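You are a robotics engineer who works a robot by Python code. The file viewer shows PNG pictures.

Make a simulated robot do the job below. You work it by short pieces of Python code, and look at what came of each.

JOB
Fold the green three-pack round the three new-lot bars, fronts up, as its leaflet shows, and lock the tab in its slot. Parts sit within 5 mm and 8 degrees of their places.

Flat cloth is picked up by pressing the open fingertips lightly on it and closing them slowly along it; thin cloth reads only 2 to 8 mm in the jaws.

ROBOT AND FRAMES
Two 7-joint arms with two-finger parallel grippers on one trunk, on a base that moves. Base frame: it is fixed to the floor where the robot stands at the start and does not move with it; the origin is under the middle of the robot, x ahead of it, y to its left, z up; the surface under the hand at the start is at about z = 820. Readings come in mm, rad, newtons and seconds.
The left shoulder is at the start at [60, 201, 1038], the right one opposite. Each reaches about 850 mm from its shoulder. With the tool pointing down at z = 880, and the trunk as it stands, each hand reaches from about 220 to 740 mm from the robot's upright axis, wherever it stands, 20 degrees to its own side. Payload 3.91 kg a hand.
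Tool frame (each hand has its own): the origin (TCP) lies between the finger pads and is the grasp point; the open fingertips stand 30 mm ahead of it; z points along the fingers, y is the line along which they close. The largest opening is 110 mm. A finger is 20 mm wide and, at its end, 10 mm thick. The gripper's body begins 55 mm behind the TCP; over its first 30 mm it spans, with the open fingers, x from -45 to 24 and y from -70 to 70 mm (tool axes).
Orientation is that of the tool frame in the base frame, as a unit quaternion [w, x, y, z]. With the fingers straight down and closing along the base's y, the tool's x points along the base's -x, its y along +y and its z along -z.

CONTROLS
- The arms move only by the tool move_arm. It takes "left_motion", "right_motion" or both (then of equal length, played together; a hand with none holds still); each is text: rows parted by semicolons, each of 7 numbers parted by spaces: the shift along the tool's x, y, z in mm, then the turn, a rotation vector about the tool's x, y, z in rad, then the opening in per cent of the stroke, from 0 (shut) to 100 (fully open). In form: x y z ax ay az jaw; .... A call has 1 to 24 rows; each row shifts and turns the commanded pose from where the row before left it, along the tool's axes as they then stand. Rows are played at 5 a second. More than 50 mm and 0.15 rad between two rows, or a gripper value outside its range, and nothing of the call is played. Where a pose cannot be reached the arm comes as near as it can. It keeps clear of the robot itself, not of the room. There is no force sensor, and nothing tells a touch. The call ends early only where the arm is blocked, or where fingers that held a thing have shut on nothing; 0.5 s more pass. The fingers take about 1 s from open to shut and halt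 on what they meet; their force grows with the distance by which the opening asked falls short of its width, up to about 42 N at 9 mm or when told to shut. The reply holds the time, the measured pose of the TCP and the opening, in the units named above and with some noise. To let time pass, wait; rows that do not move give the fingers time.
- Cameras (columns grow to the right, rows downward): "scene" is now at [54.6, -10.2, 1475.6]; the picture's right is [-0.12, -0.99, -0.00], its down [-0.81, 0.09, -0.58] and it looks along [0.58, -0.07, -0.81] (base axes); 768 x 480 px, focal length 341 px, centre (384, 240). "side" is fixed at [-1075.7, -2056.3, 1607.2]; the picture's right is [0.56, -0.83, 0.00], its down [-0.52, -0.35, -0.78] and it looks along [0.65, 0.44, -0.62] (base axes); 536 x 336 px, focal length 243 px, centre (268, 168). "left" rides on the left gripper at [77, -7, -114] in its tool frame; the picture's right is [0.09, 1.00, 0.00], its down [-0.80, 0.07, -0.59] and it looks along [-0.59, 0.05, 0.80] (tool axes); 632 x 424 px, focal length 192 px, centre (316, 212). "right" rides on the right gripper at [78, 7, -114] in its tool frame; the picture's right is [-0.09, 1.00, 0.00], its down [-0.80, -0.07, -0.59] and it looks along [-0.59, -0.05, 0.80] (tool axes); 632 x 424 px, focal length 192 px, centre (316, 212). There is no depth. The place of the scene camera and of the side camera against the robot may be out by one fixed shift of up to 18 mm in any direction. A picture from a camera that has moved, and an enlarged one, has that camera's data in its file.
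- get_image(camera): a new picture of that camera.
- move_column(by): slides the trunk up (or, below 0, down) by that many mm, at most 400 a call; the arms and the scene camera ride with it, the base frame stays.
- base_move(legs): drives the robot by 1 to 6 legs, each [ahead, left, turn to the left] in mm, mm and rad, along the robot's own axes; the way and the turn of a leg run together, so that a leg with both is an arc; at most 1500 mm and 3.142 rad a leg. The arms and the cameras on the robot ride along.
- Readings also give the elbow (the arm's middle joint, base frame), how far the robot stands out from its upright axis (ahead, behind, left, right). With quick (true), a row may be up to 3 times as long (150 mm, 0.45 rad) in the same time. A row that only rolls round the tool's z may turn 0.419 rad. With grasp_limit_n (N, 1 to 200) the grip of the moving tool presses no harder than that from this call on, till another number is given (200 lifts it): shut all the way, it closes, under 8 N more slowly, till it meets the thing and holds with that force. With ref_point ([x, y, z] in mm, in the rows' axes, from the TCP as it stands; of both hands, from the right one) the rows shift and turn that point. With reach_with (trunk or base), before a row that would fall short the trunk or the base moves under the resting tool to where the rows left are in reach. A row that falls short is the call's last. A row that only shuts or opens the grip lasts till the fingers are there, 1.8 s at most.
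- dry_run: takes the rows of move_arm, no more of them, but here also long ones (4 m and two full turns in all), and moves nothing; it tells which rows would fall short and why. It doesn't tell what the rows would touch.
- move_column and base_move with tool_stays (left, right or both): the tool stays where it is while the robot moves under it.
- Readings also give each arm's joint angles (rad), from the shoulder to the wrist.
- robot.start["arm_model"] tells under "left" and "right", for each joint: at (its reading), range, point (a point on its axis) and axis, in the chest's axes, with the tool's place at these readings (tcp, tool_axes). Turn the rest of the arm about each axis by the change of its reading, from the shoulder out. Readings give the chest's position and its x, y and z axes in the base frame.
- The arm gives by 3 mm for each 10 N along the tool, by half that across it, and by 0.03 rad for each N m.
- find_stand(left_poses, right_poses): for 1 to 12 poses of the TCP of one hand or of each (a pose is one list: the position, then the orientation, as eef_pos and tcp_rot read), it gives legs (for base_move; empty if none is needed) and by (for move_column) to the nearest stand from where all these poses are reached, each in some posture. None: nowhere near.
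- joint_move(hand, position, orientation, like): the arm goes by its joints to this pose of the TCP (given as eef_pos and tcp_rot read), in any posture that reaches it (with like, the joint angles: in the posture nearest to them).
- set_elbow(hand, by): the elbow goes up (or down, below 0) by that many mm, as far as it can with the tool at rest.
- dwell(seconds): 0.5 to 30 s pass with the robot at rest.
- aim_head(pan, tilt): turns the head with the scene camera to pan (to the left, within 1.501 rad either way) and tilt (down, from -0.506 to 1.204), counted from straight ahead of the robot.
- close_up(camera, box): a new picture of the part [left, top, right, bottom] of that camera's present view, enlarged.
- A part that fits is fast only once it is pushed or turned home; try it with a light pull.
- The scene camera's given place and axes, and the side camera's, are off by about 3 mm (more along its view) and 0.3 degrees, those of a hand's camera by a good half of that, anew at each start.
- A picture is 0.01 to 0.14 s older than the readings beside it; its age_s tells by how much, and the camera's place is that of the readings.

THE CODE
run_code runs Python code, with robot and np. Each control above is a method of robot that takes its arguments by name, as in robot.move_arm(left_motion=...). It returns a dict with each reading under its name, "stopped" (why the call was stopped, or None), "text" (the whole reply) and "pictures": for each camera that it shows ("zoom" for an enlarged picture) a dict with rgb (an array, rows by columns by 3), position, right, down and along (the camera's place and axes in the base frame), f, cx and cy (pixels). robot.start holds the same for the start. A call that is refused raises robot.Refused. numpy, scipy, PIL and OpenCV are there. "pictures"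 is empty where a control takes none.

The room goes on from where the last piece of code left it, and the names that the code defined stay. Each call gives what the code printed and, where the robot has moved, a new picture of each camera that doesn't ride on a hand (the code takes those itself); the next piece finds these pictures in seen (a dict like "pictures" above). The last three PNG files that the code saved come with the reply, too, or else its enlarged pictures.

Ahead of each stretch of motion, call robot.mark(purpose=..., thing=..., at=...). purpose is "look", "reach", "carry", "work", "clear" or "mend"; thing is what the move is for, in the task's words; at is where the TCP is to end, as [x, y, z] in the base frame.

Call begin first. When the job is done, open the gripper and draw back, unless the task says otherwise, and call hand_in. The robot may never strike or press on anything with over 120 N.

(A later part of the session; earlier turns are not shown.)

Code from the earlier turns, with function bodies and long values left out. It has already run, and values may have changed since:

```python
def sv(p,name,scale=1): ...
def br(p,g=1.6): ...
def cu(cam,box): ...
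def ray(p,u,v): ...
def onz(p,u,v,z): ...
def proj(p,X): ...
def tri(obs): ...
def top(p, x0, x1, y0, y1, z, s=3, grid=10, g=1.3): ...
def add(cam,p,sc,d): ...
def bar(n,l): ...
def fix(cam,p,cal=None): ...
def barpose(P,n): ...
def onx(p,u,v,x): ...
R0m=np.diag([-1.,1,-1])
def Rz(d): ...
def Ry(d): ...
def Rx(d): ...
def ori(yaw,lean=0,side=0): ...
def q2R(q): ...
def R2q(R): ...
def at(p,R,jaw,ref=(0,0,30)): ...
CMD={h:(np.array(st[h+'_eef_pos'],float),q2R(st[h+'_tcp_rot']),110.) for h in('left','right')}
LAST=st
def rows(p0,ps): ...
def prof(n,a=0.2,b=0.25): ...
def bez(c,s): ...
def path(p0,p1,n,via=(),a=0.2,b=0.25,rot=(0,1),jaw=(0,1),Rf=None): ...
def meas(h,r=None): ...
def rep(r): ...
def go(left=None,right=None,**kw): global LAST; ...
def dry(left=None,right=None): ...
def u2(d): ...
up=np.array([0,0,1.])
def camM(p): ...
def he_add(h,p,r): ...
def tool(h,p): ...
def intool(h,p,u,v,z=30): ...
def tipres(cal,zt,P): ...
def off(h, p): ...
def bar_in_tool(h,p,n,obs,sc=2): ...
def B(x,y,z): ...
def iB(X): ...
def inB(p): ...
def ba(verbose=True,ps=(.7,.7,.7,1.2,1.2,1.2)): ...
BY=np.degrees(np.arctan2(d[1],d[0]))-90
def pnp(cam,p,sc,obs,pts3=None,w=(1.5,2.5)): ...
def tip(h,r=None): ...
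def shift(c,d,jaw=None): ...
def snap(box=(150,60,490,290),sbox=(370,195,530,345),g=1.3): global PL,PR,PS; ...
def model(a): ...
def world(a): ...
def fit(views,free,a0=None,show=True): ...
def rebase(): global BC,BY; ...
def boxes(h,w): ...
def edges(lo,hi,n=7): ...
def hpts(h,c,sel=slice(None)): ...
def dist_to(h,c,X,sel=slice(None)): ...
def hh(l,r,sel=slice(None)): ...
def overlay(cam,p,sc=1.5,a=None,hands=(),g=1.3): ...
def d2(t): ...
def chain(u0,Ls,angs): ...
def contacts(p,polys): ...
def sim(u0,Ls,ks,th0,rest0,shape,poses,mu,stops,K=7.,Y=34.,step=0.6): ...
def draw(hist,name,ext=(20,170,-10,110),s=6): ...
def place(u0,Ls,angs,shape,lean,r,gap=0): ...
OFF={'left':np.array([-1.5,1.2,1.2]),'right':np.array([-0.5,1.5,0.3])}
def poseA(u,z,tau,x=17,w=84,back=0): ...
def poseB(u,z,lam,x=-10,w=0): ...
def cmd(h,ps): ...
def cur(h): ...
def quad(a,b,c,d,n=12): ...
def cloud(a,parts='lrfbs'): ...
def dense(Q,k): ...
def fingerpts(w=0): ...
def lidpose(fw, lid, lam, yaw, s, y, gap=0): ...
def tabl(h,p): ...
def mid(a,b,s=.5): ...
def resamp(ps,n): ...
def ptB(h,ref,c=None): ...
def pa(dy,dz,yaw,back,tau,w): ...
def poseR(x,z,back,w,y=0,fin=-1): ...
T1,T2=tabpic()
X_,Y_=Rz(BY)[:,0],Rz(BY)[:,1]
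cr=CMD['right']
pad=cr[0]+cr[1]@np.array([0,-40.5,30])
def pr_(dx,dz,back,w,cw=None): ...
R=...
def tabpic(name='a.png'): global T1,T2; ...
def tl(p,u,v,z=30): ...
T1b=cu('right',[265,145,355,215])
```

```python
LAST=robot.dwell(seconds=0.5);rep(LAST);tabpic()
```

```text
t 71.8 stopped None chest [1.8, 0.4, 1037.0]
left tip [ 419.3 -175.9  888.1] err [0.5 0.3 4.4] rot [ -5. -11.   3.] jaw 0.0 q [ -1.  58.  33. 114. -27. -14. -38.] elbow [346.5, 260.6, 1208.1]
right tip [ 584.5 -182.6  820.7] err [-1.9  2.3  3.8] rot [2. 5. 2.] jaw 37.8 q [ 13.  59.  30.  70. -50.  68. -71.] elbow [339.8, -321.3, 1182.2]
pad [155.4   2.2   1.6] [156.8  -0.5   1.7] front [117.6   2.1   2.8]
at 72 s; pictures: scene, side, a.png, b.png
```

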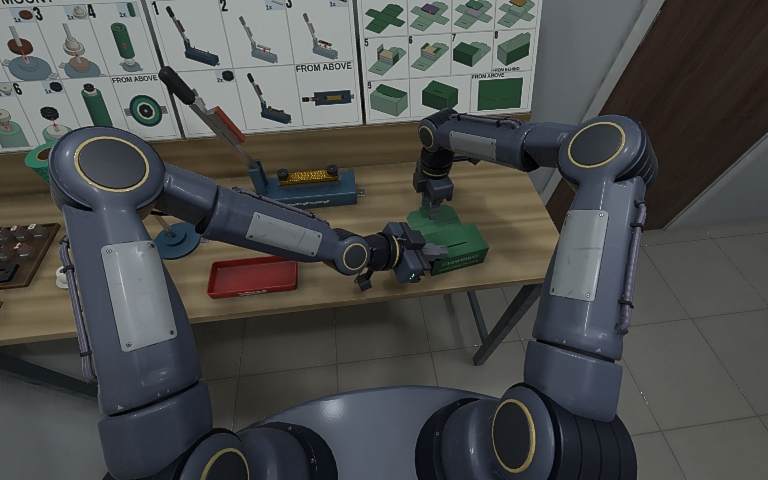

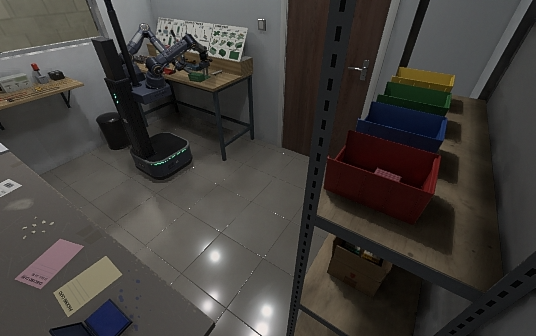

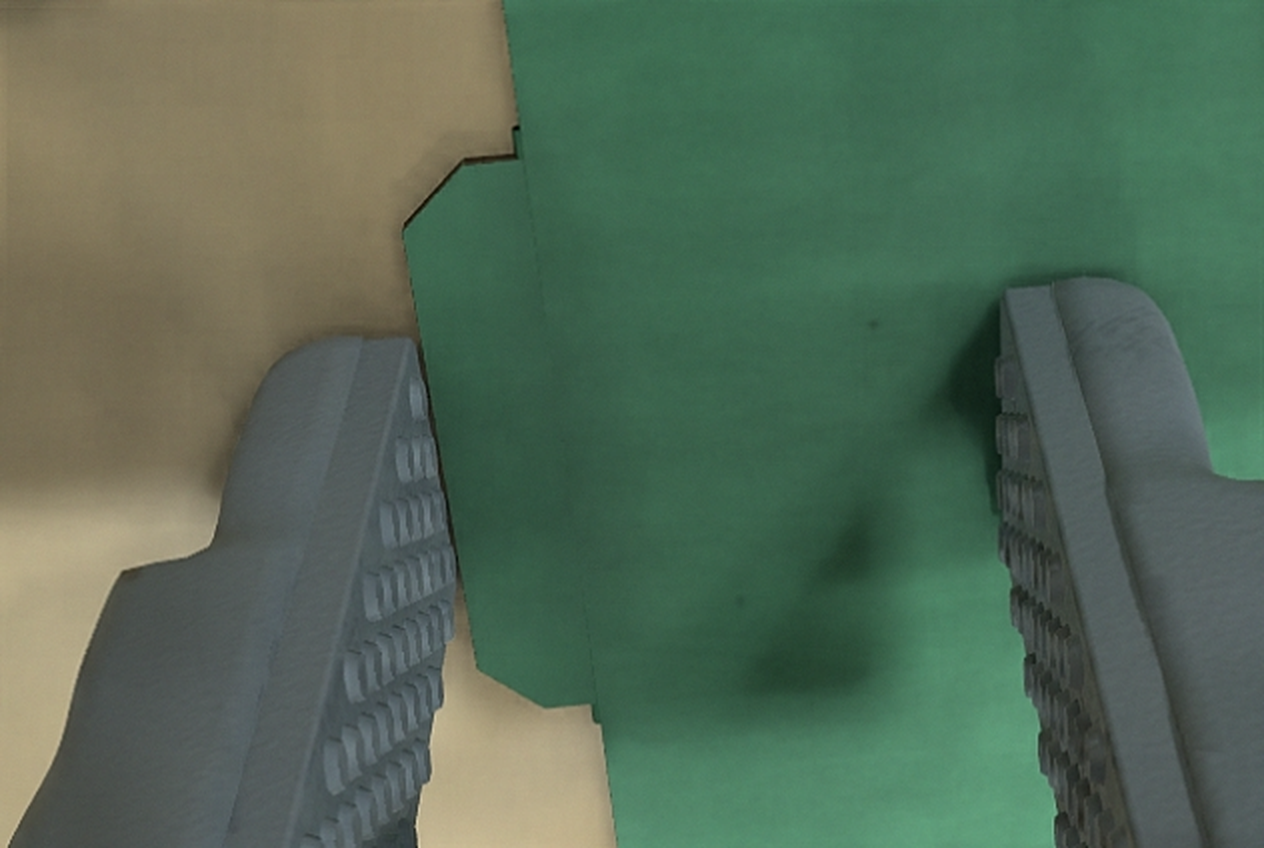

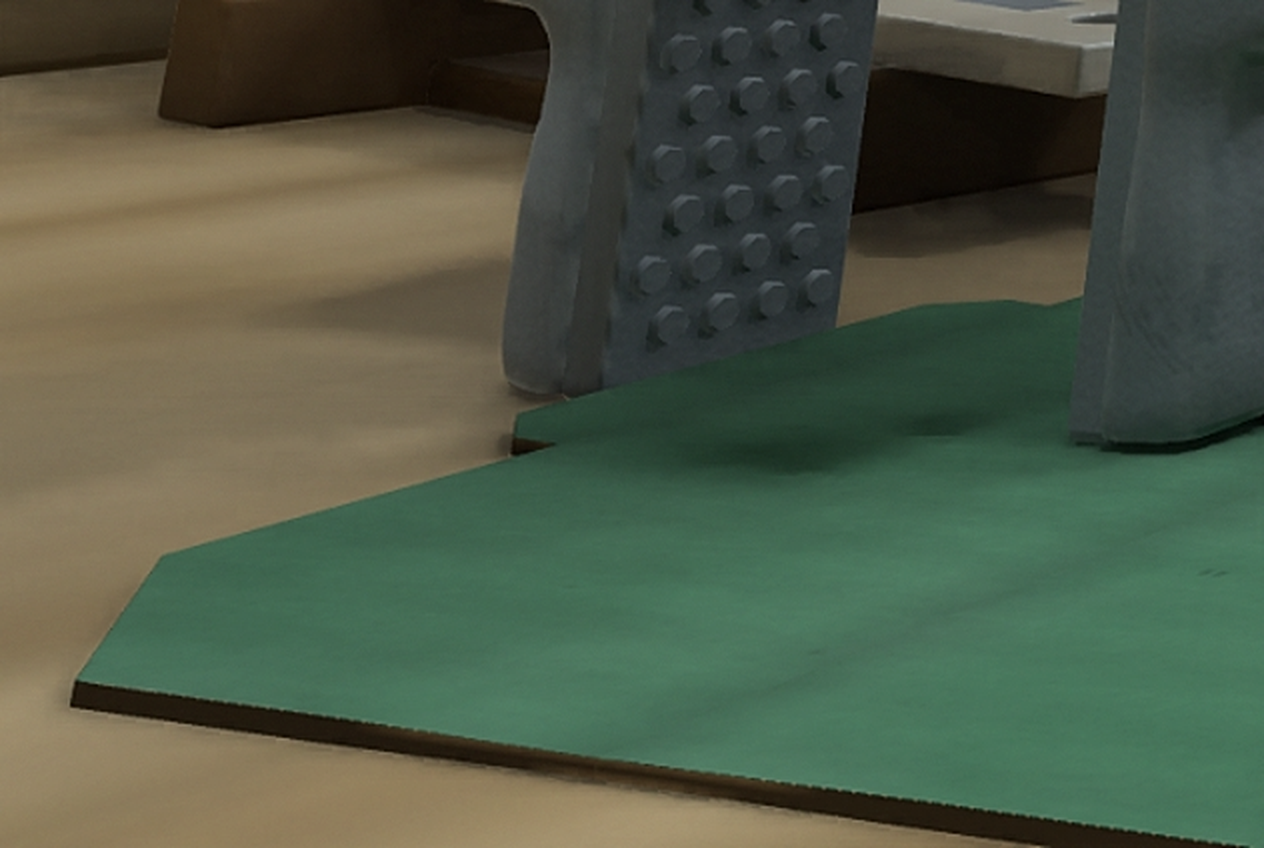

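```python
cr=CMD['right'];pv=cr[0]+cr[1]@np.array([0,24,30])
def pt_(dx,dz,back,w): return at(pv+X_*dx+up*dz,Rz(BY)@Ry(back)@Rz(90)@R0m,w,(0,24,30))
R=[pt_(0,-.4,1.4,30),pt_(0,-.6,1.3,30),pt_(0,-.7,1.2,30),pt_(0,-.7,1.0,30),pt_(0,-.7,0,30),pt_(.2,-.7,-1.3,30),pt_(.6,-.7,-2.7,30),pt_(1.2,-.7,-4,30),pt_(2,-.7,-5.2,30),pt_(2.8,-.7,-6.2,30)]
robot.mark(purpose='work',thing='tab of the three-pack (crease it)',at=list(R[-1][0]))
r=go(right=R,grasp_limit_n=6)
tabpic()
```

```text
t 74.0 stopped None chest [1.7, 0.5, 1036.9]
left tip [ 419.2 -175.8  888.1] err [0.4 0.4 4.4] rot [ -5. -11.   3.] jaw 0.0 q [ -1.  58.  33. 114. -27. -14. -38.] elbow [346.5, 260.6, 1208.1]
right tip [ 586.1 -183.5  823.2] err [-2.7  1.1  3.9] rot [-2. 12.  1.] jaw 30.2 q [ 15.  55.  29.  78. -53.  58. -67.] elbow [326.3, -335.4, 1198.5]
pad [153.    0.9   6.2] [154.5   0.7   5.5] front [122.9   0.9   3.3]
at 74 s; pictures: scene, side, a.png, b.png
```

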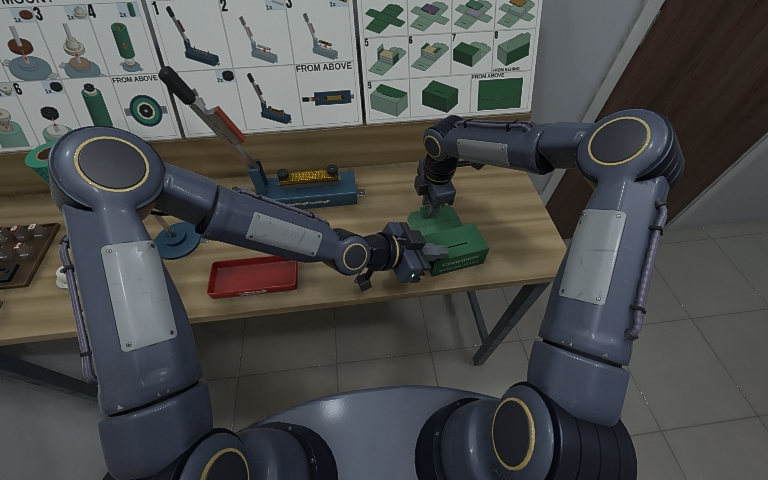

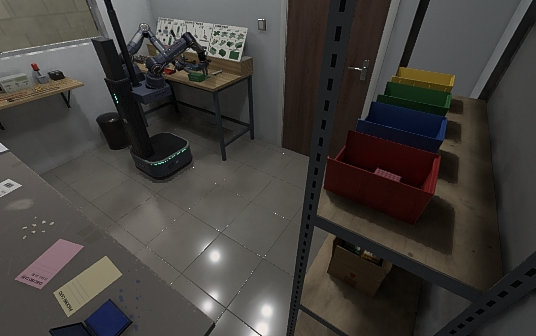

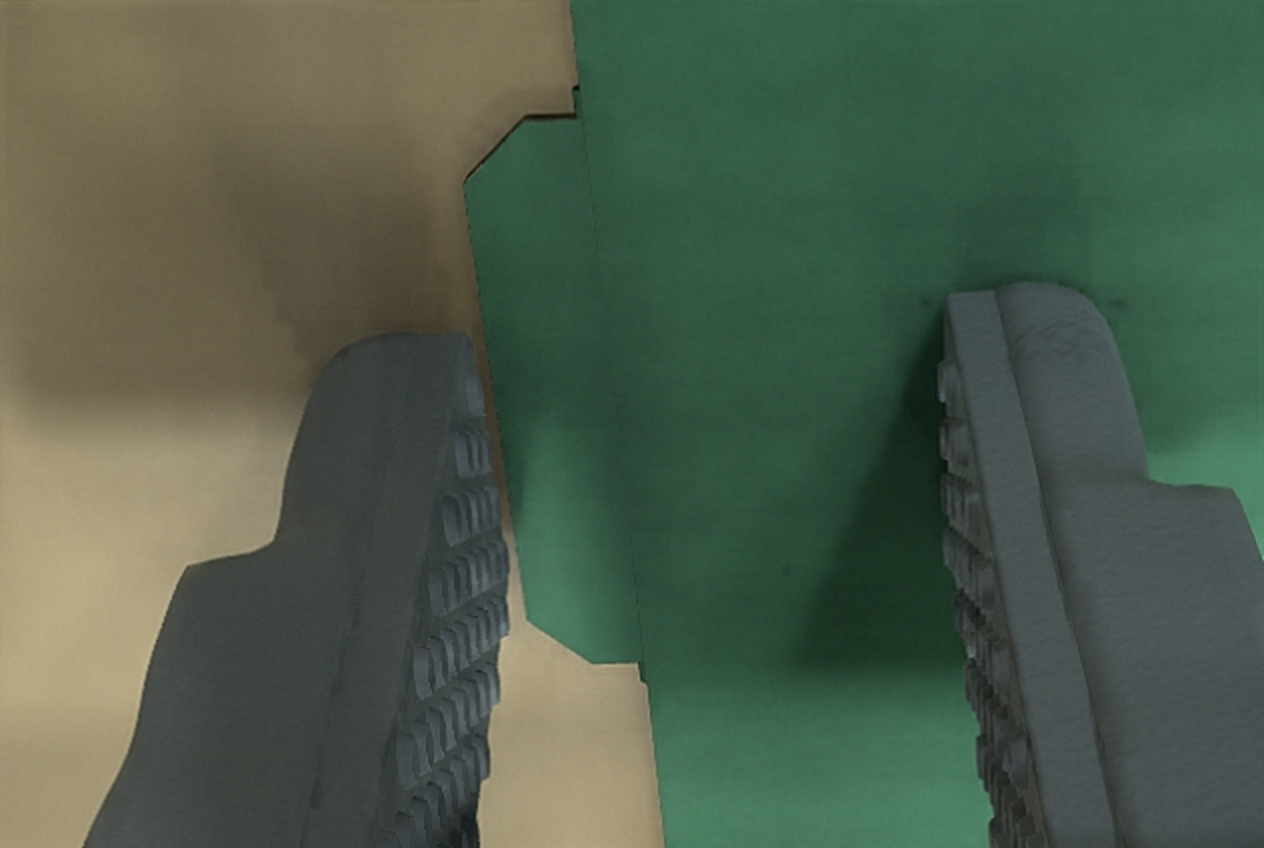

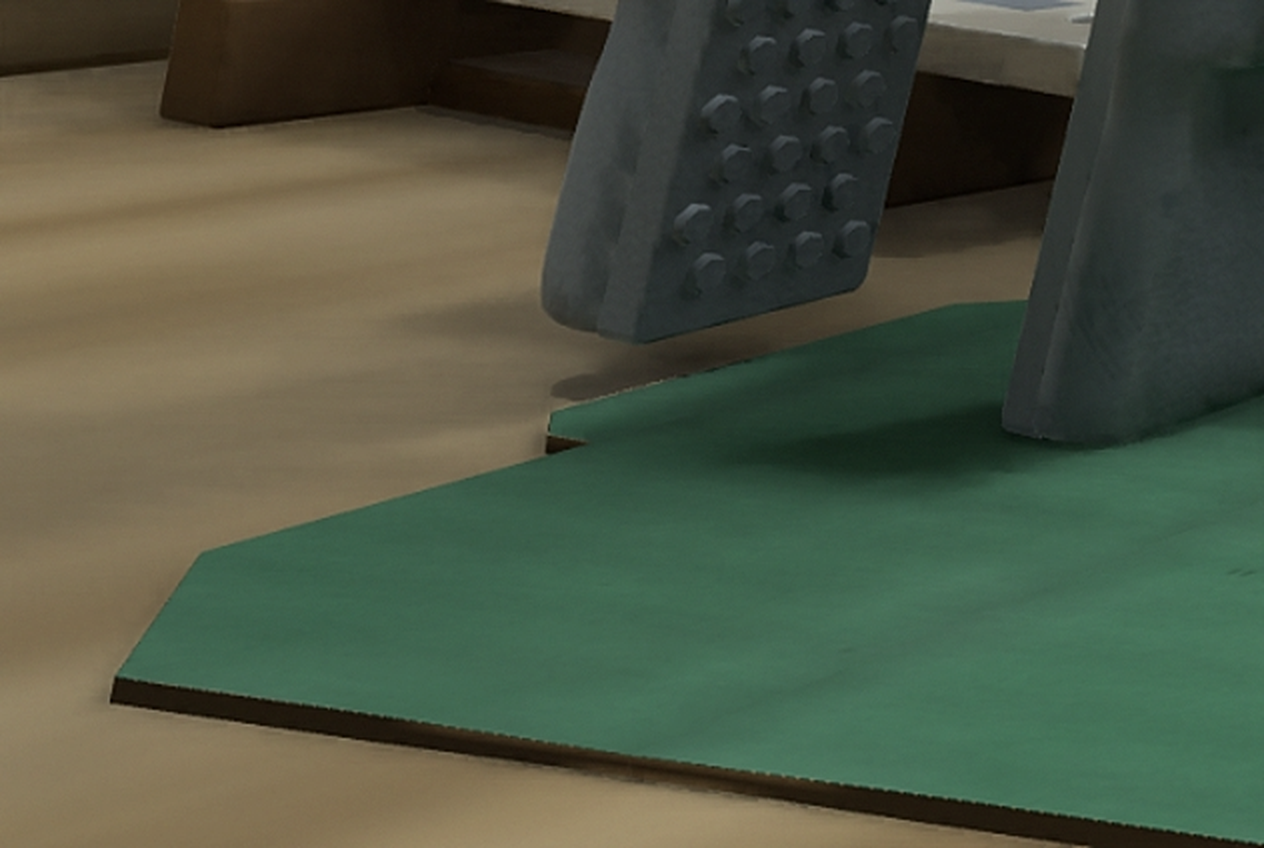

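```python
cr=CMD['right'];pv=cr[0]+cr[1]@np.array([0,20,30])
def pt_(dx,dz,back,w): return at(pv+X_*dx+up*dz,Rz(BY)@Ry(back)@Rz(90)@R0m,w,(0,20,30))
R=[pt_(1,-.5,-5.5,35),pt_(2.5,-1.2,-4,35),pt_(3,-2,-2,35),pt_(3,-2.7,0,35),pt_(3,-3.2,1.4,35),pt_(3,-3.2,1.4,35),pt_(3,-3.2,1.4,24)]
robot.mark(purpose='mend',thing='tab of the three-pack (pin its flap)',at=list(R[-1][0]))
r=go(right=R,grasp_limit_n=4.5)
tabpic()
```

```text
t 76.2 stopped None chest [1.3, 0.2, 1037.4]
left tip [ 419.6 -175.7  888.1] err [0.7 0.5 4.4] rot [ -4. -10.   7.] jaw 0.0 q [ -1.  58.  33. 114. -27. -14. -38.] elbow [349.5, 259.5, 1204.9]
right tip [ 590.4 -182.   820.7] err [-1.7  1.8  7.2] rot [3. 6. 2.] jaw 27.2 q [ 13.  59.  29.  69. -49.  69. -72.] elbow [342.9, -321.1, 1177.4]
pad [156.    1.6   1.8] [156.6   1.    1.9] front [128.8   1.6   2.6]
at 76 s; pictures: scene, side, a.png, b.png
```

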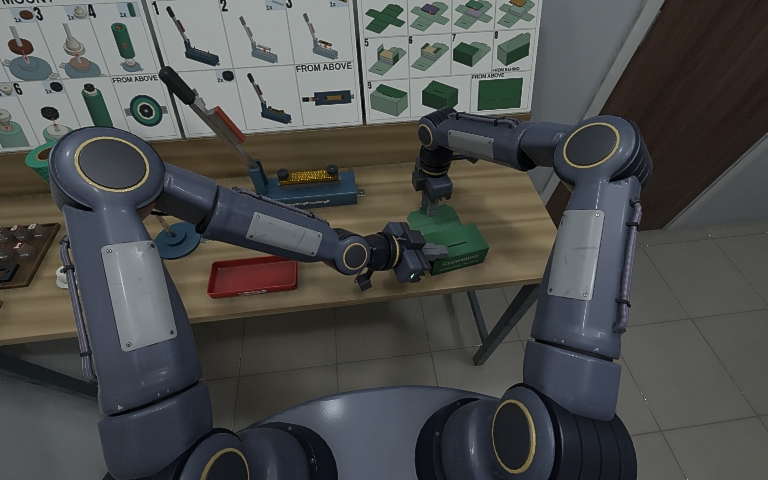

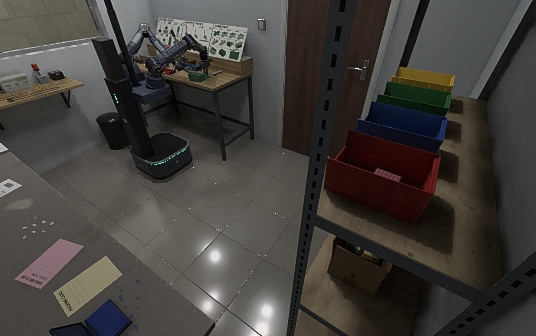

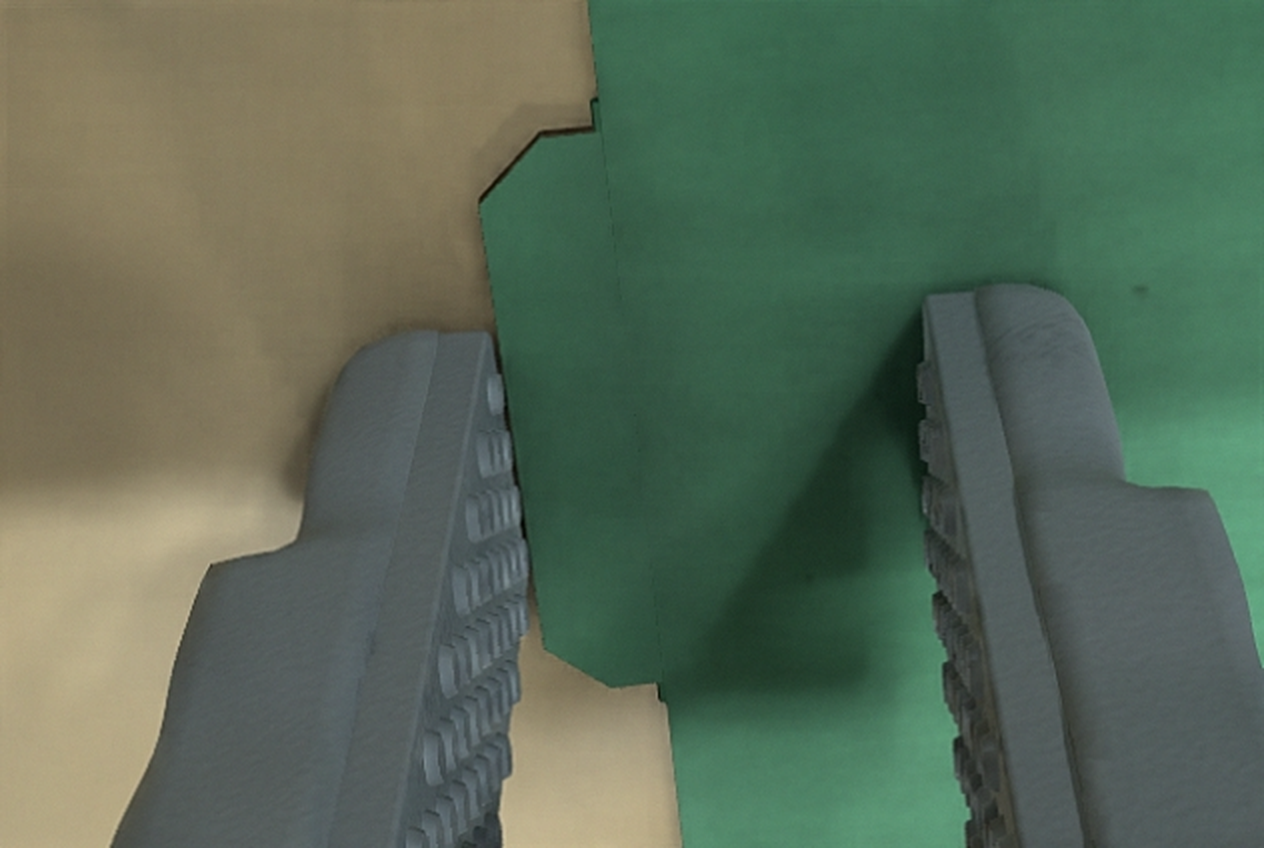

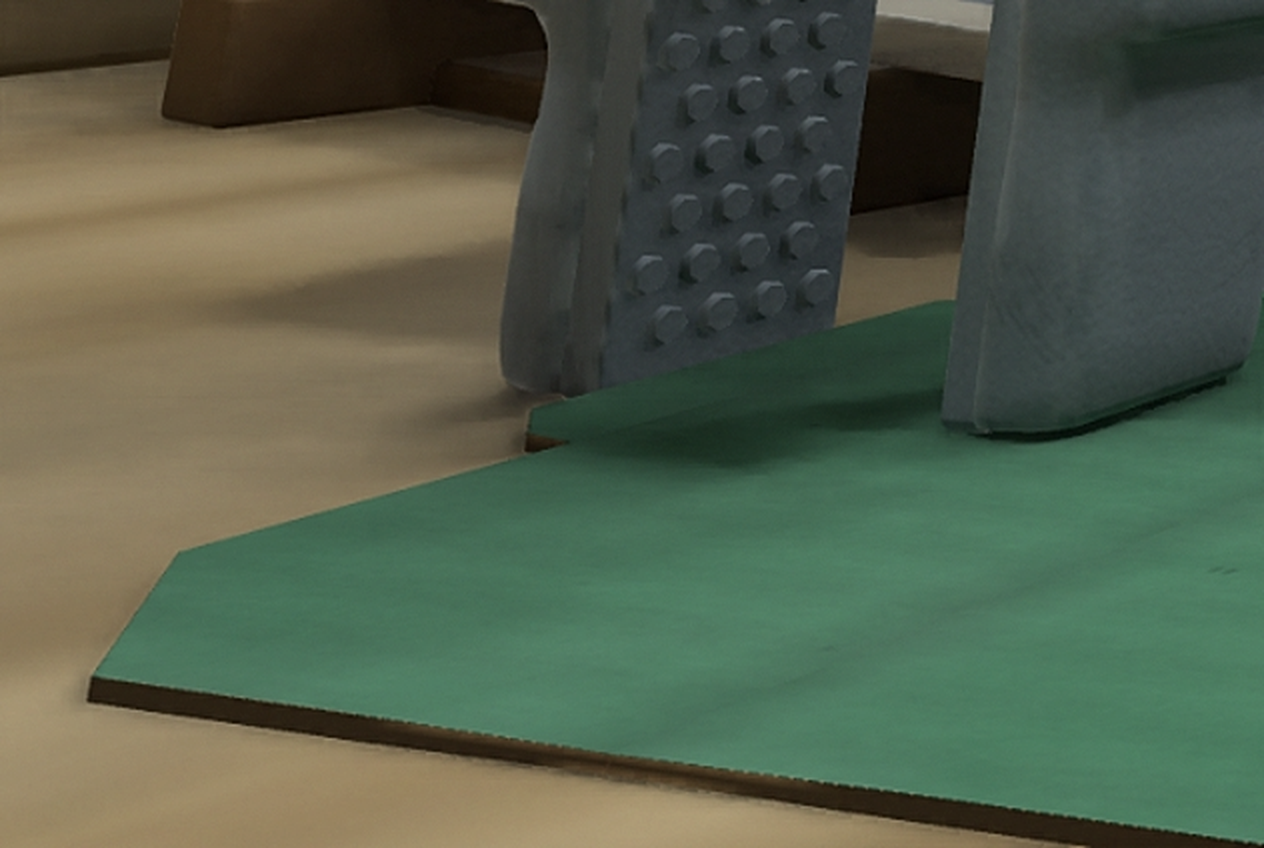

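```python
cr=CMD['right'];pv=cr[0]+cr[1]@np.array([0,18,30])
def pt_(dx,dz,back,w): return at(pv+X_*dx+up*dz,Rz(BY)@Ry(back)@Rz(90)@R0m,w,(0,18,30))
R=[pt_(-.3,0,0,20),pt_(-.6,0,-2,20),pt_(-1,0,-4,20),pt_(-1.5,.3,-6,20),pt_(-2,.8,-7.6,20),pt_(-2.3,1.5,-8.6,20)]
robot.mark(purpose='work',thing='tab of the three-pack (crease it)',at=list(R[-1][0]))
r=go(right=R,grasp_limit_n=6)
tabpic()
```

```text
t 77.7 stopped None chest [1.1, 0.0, 1037.5]
left tip [ 419.3 -175.9  888.1] err [0.5 0.3 4.4] rot [ -5. -11.   3.] jaw 0.0 q [ -1.  58.  33. 114. -27. -14. -38.] elbow [349.5, 259.5, 1204.9]
right tip [ 588.3 -182.9  822.5] err [-1.2  1.4  4.3] rot [ 4. 10.  3.] jaw 19.5 q [ 16.  54.  30.  81. -55.  55. -65.] elbow [325.1, -339.3, 1201.7]
pad [149.9   1.2   5.4] [147.5   0.8   6.1] front [130.6   1.1   2.6]
at 78 s; pictures: scene, side, a.png, b.png
```

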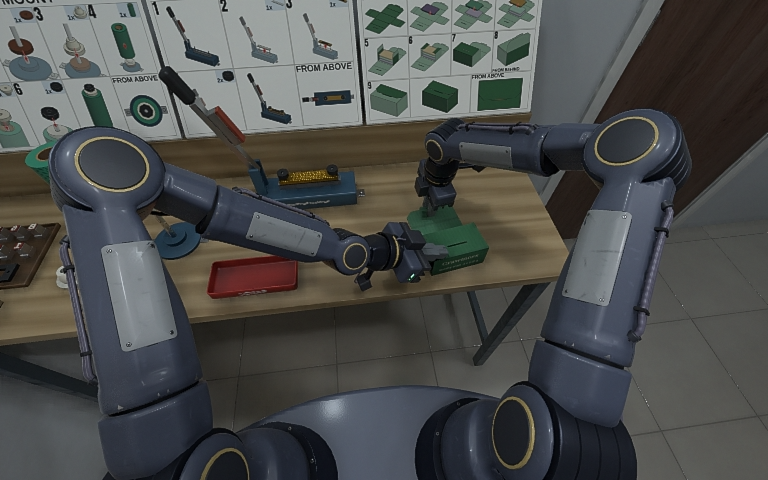

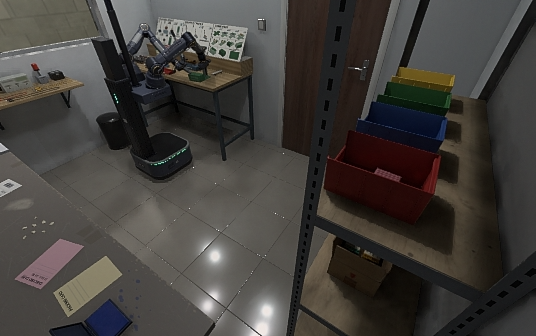

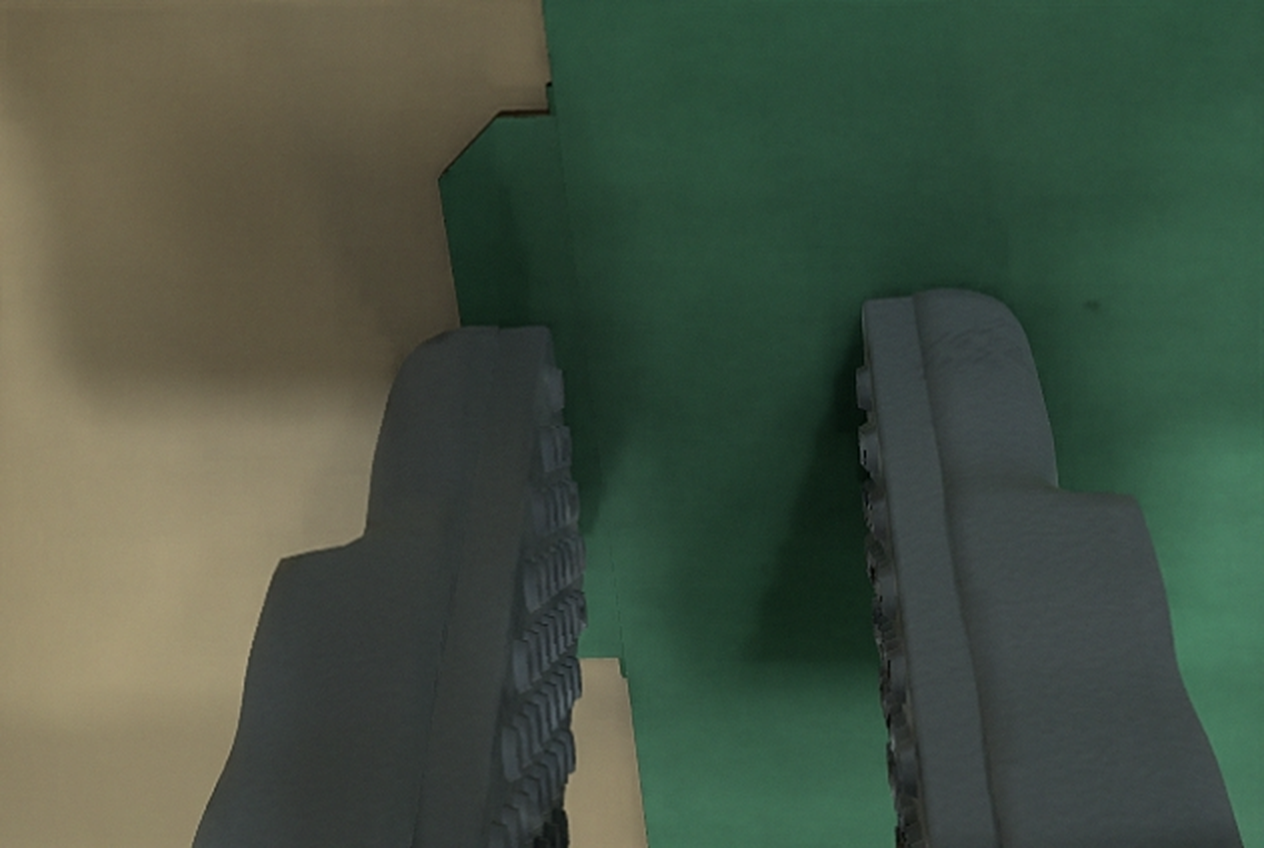

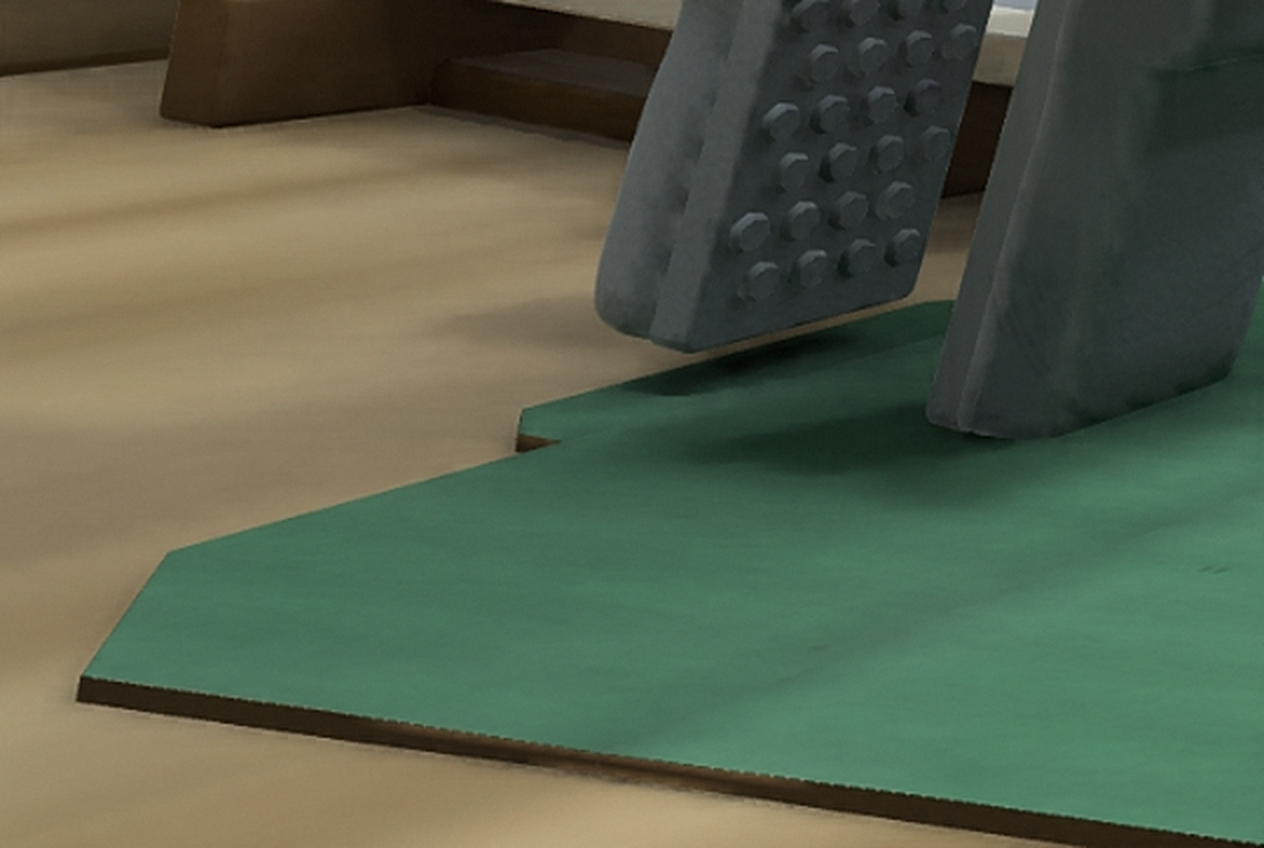

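```python
PS=cu('scene',[370,195,530,345])
q=inB(fix('right',T1));print('tab end',onz(q,439/2,179/2,2.3))
t2=inB(fix('left',T2));print('topL1',onz(t2,632-168/2,424-551/2,2.3))
xe=155.9 # tab end, in the readings' frame
OFF['right']=np.array([-0.2,1.6,0.6]);cr=cur('right')
R=[shift(cr,[0,0,5.5],40)]
R+=[poseR(x,z,b,40,y=0.5) for x,z,b in((160,7,-5),(161.5,6,-1),(161.5,4,2),(161,1.5,3),(160,-.3,3),(158,-.7,3),(156,-.7,3),(154.6,-.7,3))]
def lift(al,i,e,b,w=40,dz=0):
    T_=np.array([xe-116.7-i,0.75])+116.7*d2(al);Pp=T_-e*d2(90-b);return poseR(Pp[0],Pp[1]+dz,b,w,y=0.5)
R+=[lift(1.2,2.2,.6,3,dz=-.5),lift(3.5,3,.6,3.5),lift(7.5,3.8,.6,4.5),lift(13,4.6,.6,6)]
print([ptB('right',(0,25,30),p)[2].round(1) for p in R])
robot.mark(purpose='work',thing='back wall of the three-pack (lift it by the tab)',at=list(R[-1][0]))
r=go(right=cmd('right',R),grasp_limit_n=20)
tabpic();sv(br(cu('left',[390,90,560,210]))[::-1,::-1].copy(),'b.png',2)
```

```text
tab end [155.12104979 -17.58673357   2.3       ]
topL1 [146.11284546  44.62408399   2.3       ]
[np.float64(2.0), np.float64(4.1), np.float64(6.2), np.float64(6.6), np.float64(4.9), np.float64(3.1), np.float64(2.7), np.float64(2.7), np.float64(2.7), np.float64(5.4), np.float64(11.0), np.float64(19.9), np.float64(32.1)]
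t 80.8 stopped None chest [2.0, -0.3, 1037.8]
left tip [ 419.6 -175.9  888.1] err [0.8 0.3 4.4] rot [ -5. -11.   3.] jaw 0.0 q [ -1.  58.  33. 114. -27. -14. -38.] elbow [347.1, 259.1, 1207.3]
right tip [ 575.6 -184.2  849.4] err [-1.3  2.8  2. ] rot [ 3.  1. -1.] jaw 39.4 q [ 12.  58.  30.  68. -47.  76. -72.] elbow [338.3, -319.9, 1189.2]
pad [147.    2.   28.8] [148.2   0.7  26.9] front [107.9   2.   32.9]
at 81 s; pictures: scene, side, a.png, b.png
```

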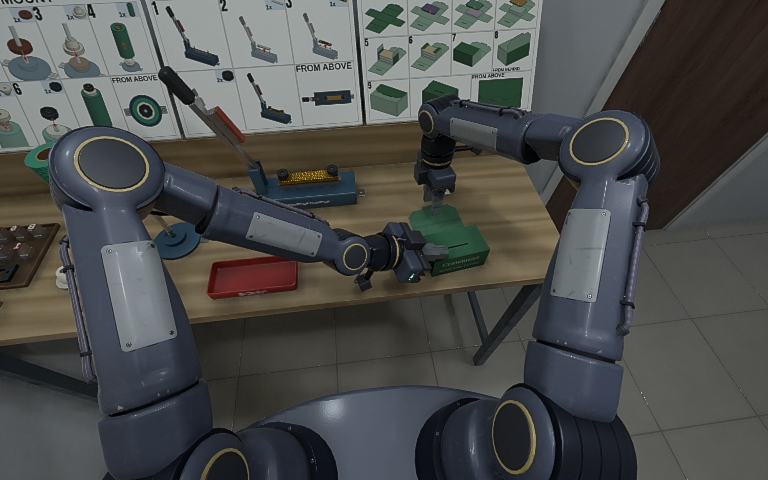

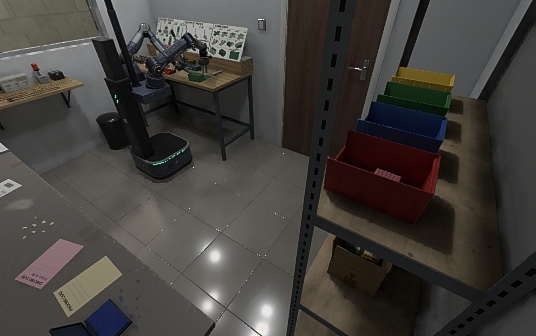

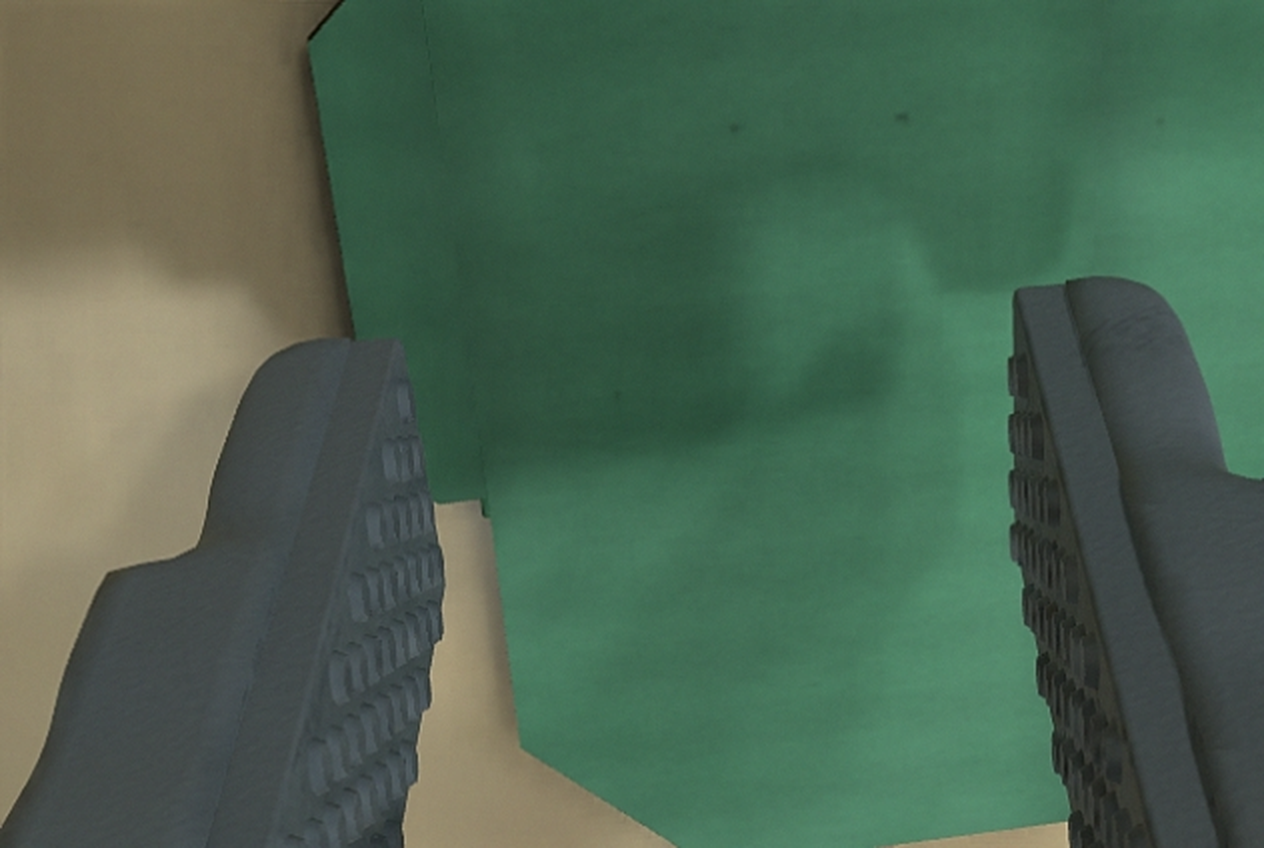

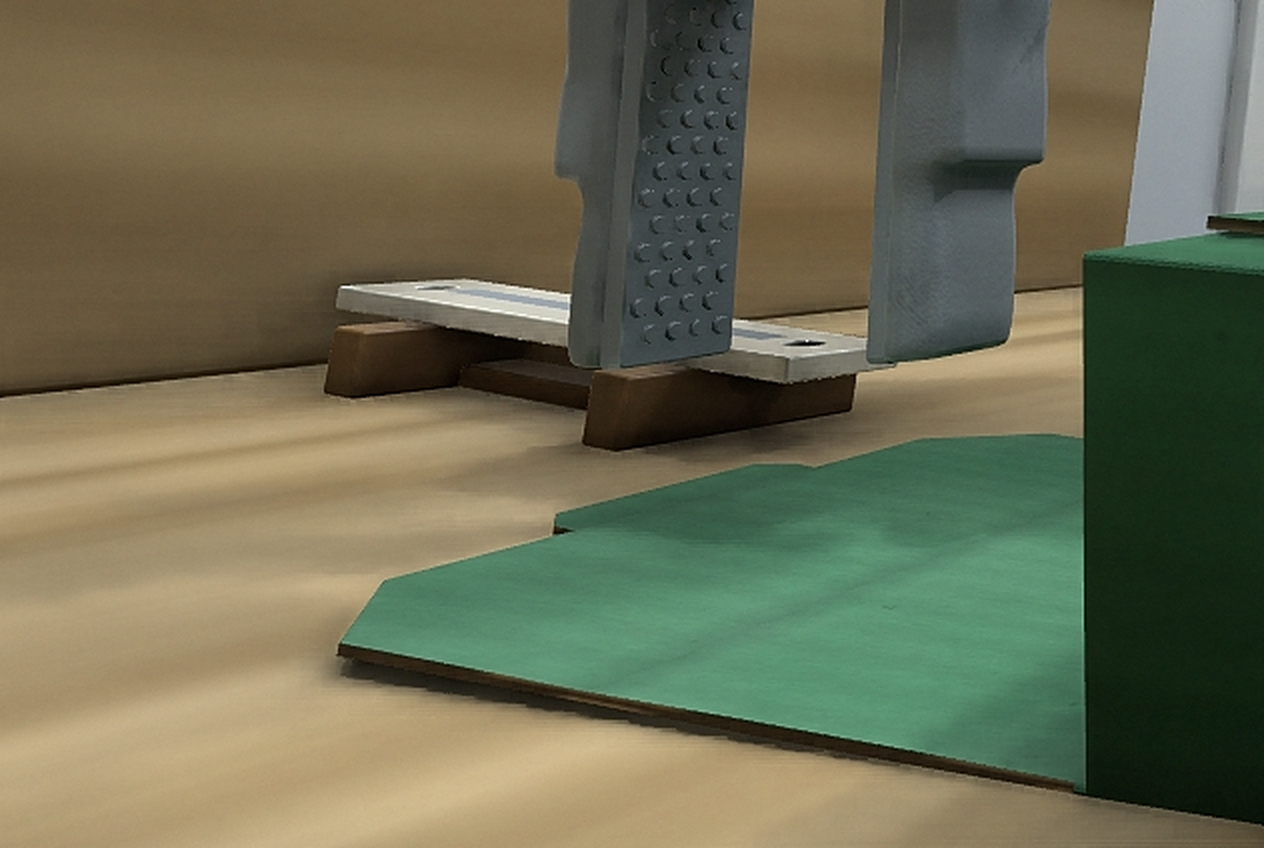

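```python
T3=cu('left',[440,105,530,160]);sv(br(T3,1.3)[::-1,::-1].copy(),'a.png',2)
T4=cu('right',[250,100,380,220]);sv(br(T4,1.4),'b.png',2)
PS=cu('scene',[370,195,530,345]);sv(br(PS,1.3),'c.png',1.5)
```

```text
at 81 s; pictures: a.png, b.png, c.png
```

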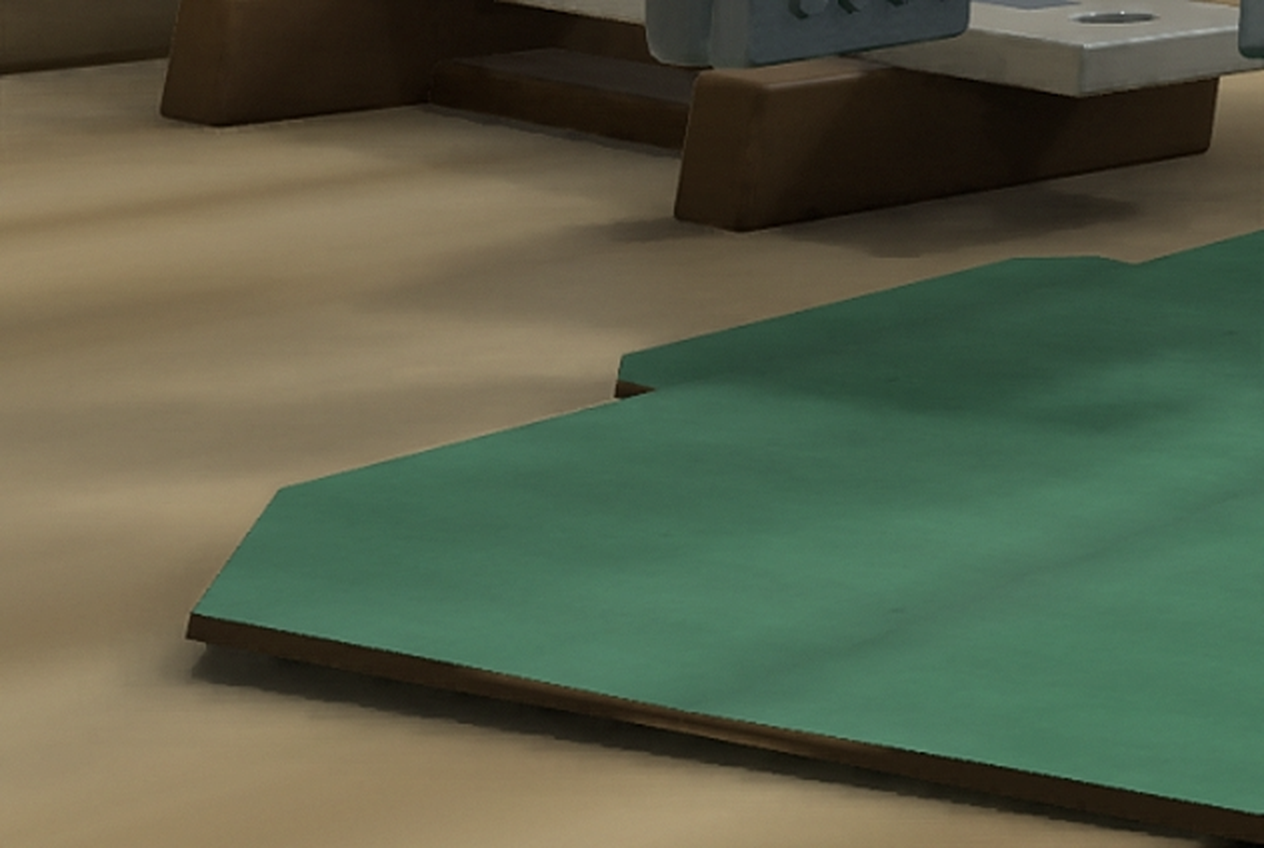

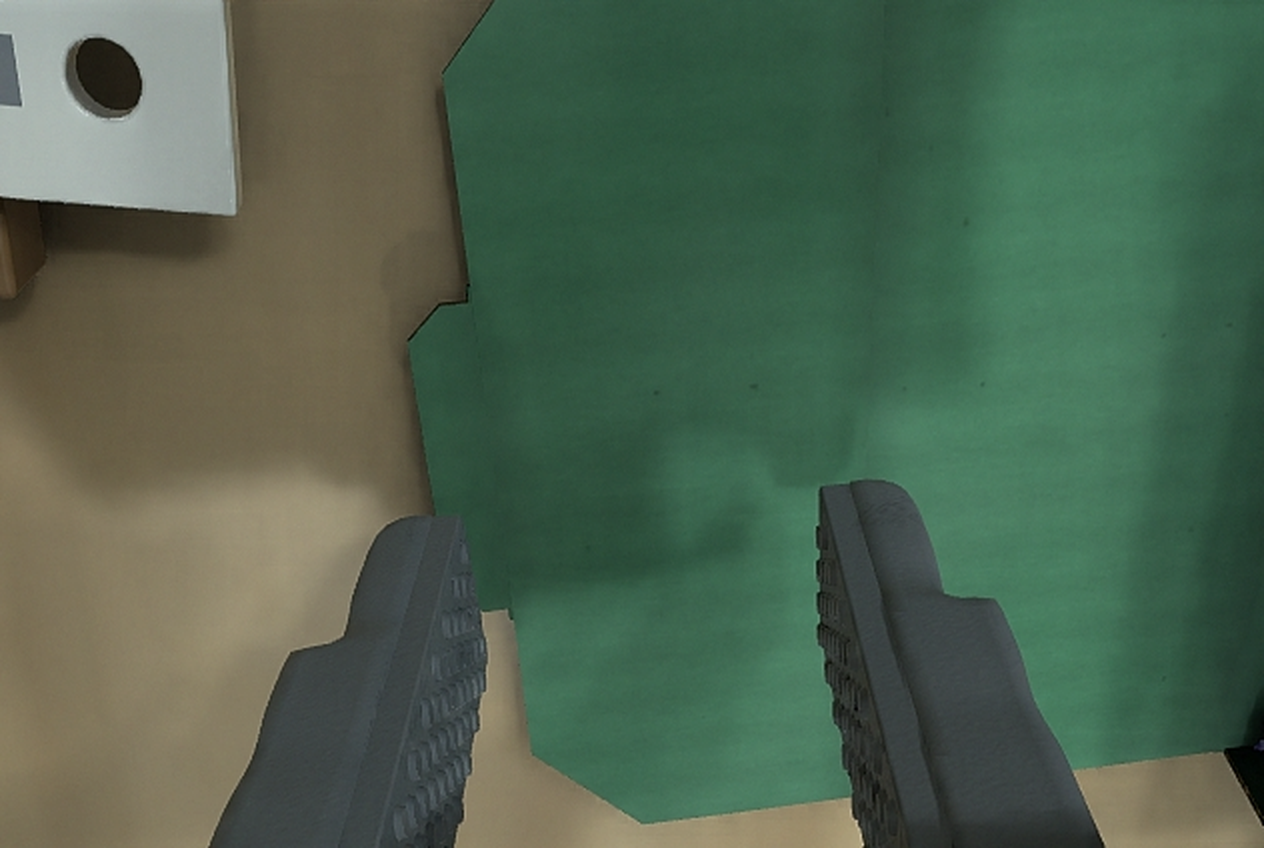

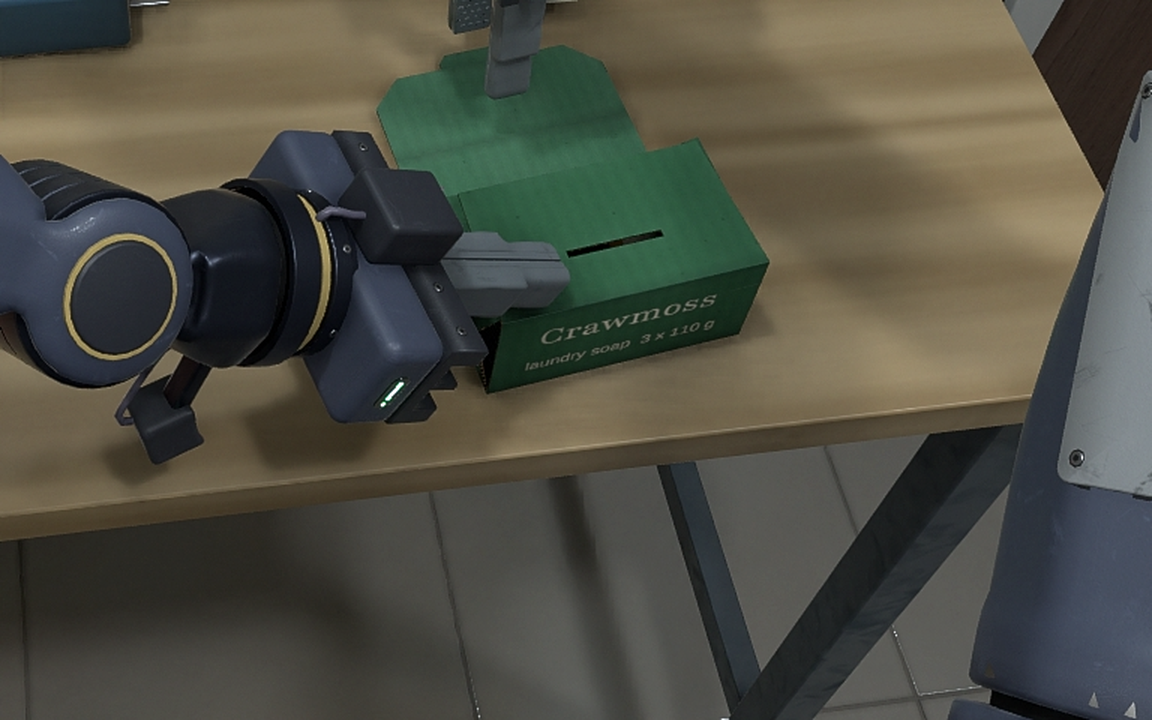

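```python
A=fit([('right',T4,2,{'topR1':(443,75),'topL1':(533,753),'topL0':(643,823),'tabR2':(408,342),'baseBL':(1226,750)}),
('scene',PS,1.5,{'lid_L':(457,195),'lid_R':(697,138),'fw1R':(768,262),'fw0R':(738,334),'fw0L':(489,393),'slotL':(568,254),'slotR':(663,233),'topL0':(376,112),'topL1':(397,79),'topR1':(563,45),'topR0':(602,61)}),
('left',T3,2,{'topL1':(1264-278,848-499),'topL0':(1264-189,848-626)})],['fw','lid','bw','x','y','yaw'])
rebase();X_,Y_=Rz(BY)[:,0],Rz(BY)[:,1]
xe=155.2;OFF['right']=np.array([-0.6,2.0,0.8])
R=[poseR(x,z,b,40,y=0.5) for x,z,b in((154,22,6),(159,13,6),(160,5,5),(159.5,1.2,5),(157.5,.6,5),(155.5,.6,5))]
L=[CMD['left']]*6
ks=[(1.7,1.0,5),(2.8,1.9,5.5),(4.3,2.8,6.5),(6,3.7,8),(7.8,4.6,9.5),(9.6,5.5,11),(11.6,6.4,12.5),(13.8,7.3,14),(16.2,8.2,15.5),(19,9.1,17),(22,10,18),(25.5,10.9,19),(29.5,11.8,20)]
R+=[lift(al,i,3.2,b) for al,i,b in ks];L+=[shift(CMD['left'],[-0.85*max(0,i-1.5),0,0]) for al,i,b in ks]
dry(left=L[::3],right=R[::3])
robot.mark(purpose='work',thing='back wall of the three-pack (lift it by the tab)',at=list(R[-1][0]))
r=go(left=L,right=cmd('right',R))
def side(box=(390,90,560,210),name='b.png'):
    global T2
    T2=cu('left',box);sv(br(T2,1.4)[::-1,::-1].copy(),name,2)
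tabpic();side()
```

```text
rms 0.6 fw=91.2(0.7) lid=87.4(1.1) bw=1.7(0.3) x=-2.1(0.7) y=-1.9(0.7) yaw=-1.3(0.1)
BC [ 448.8 -210.6  818.5] 8.75
left [2.295 0.   ]
right [22.294  0.079]
every row is in reach
t 84.9 stopped None chest [2.1, -0.1, 1037.8]
left tip [ 411.1 -176.8  888.1] err [1.  0.7 4.3] rot [ -8. -10.   5.] jaw 0.0 q [ -2.  58.  32. 116. -25. -16. -38.] elbow [349.0, 253.3, 1211.1]
right tip [ 555.9 -192.1  883.3] err [-0.5  3.5  2.5] rot [ 3. -2.  1.] jaw 39.5 q [  8.  61.  28.  55. -41.  96. -77.] elbow [351.4, -296.3, 1179.2]
pad [127.3   2.   58.1] [127.5   0.5  58.8] front [90.2  2.  71.5]
at 85 s; pictures: scene, side, a.png, b.png
```

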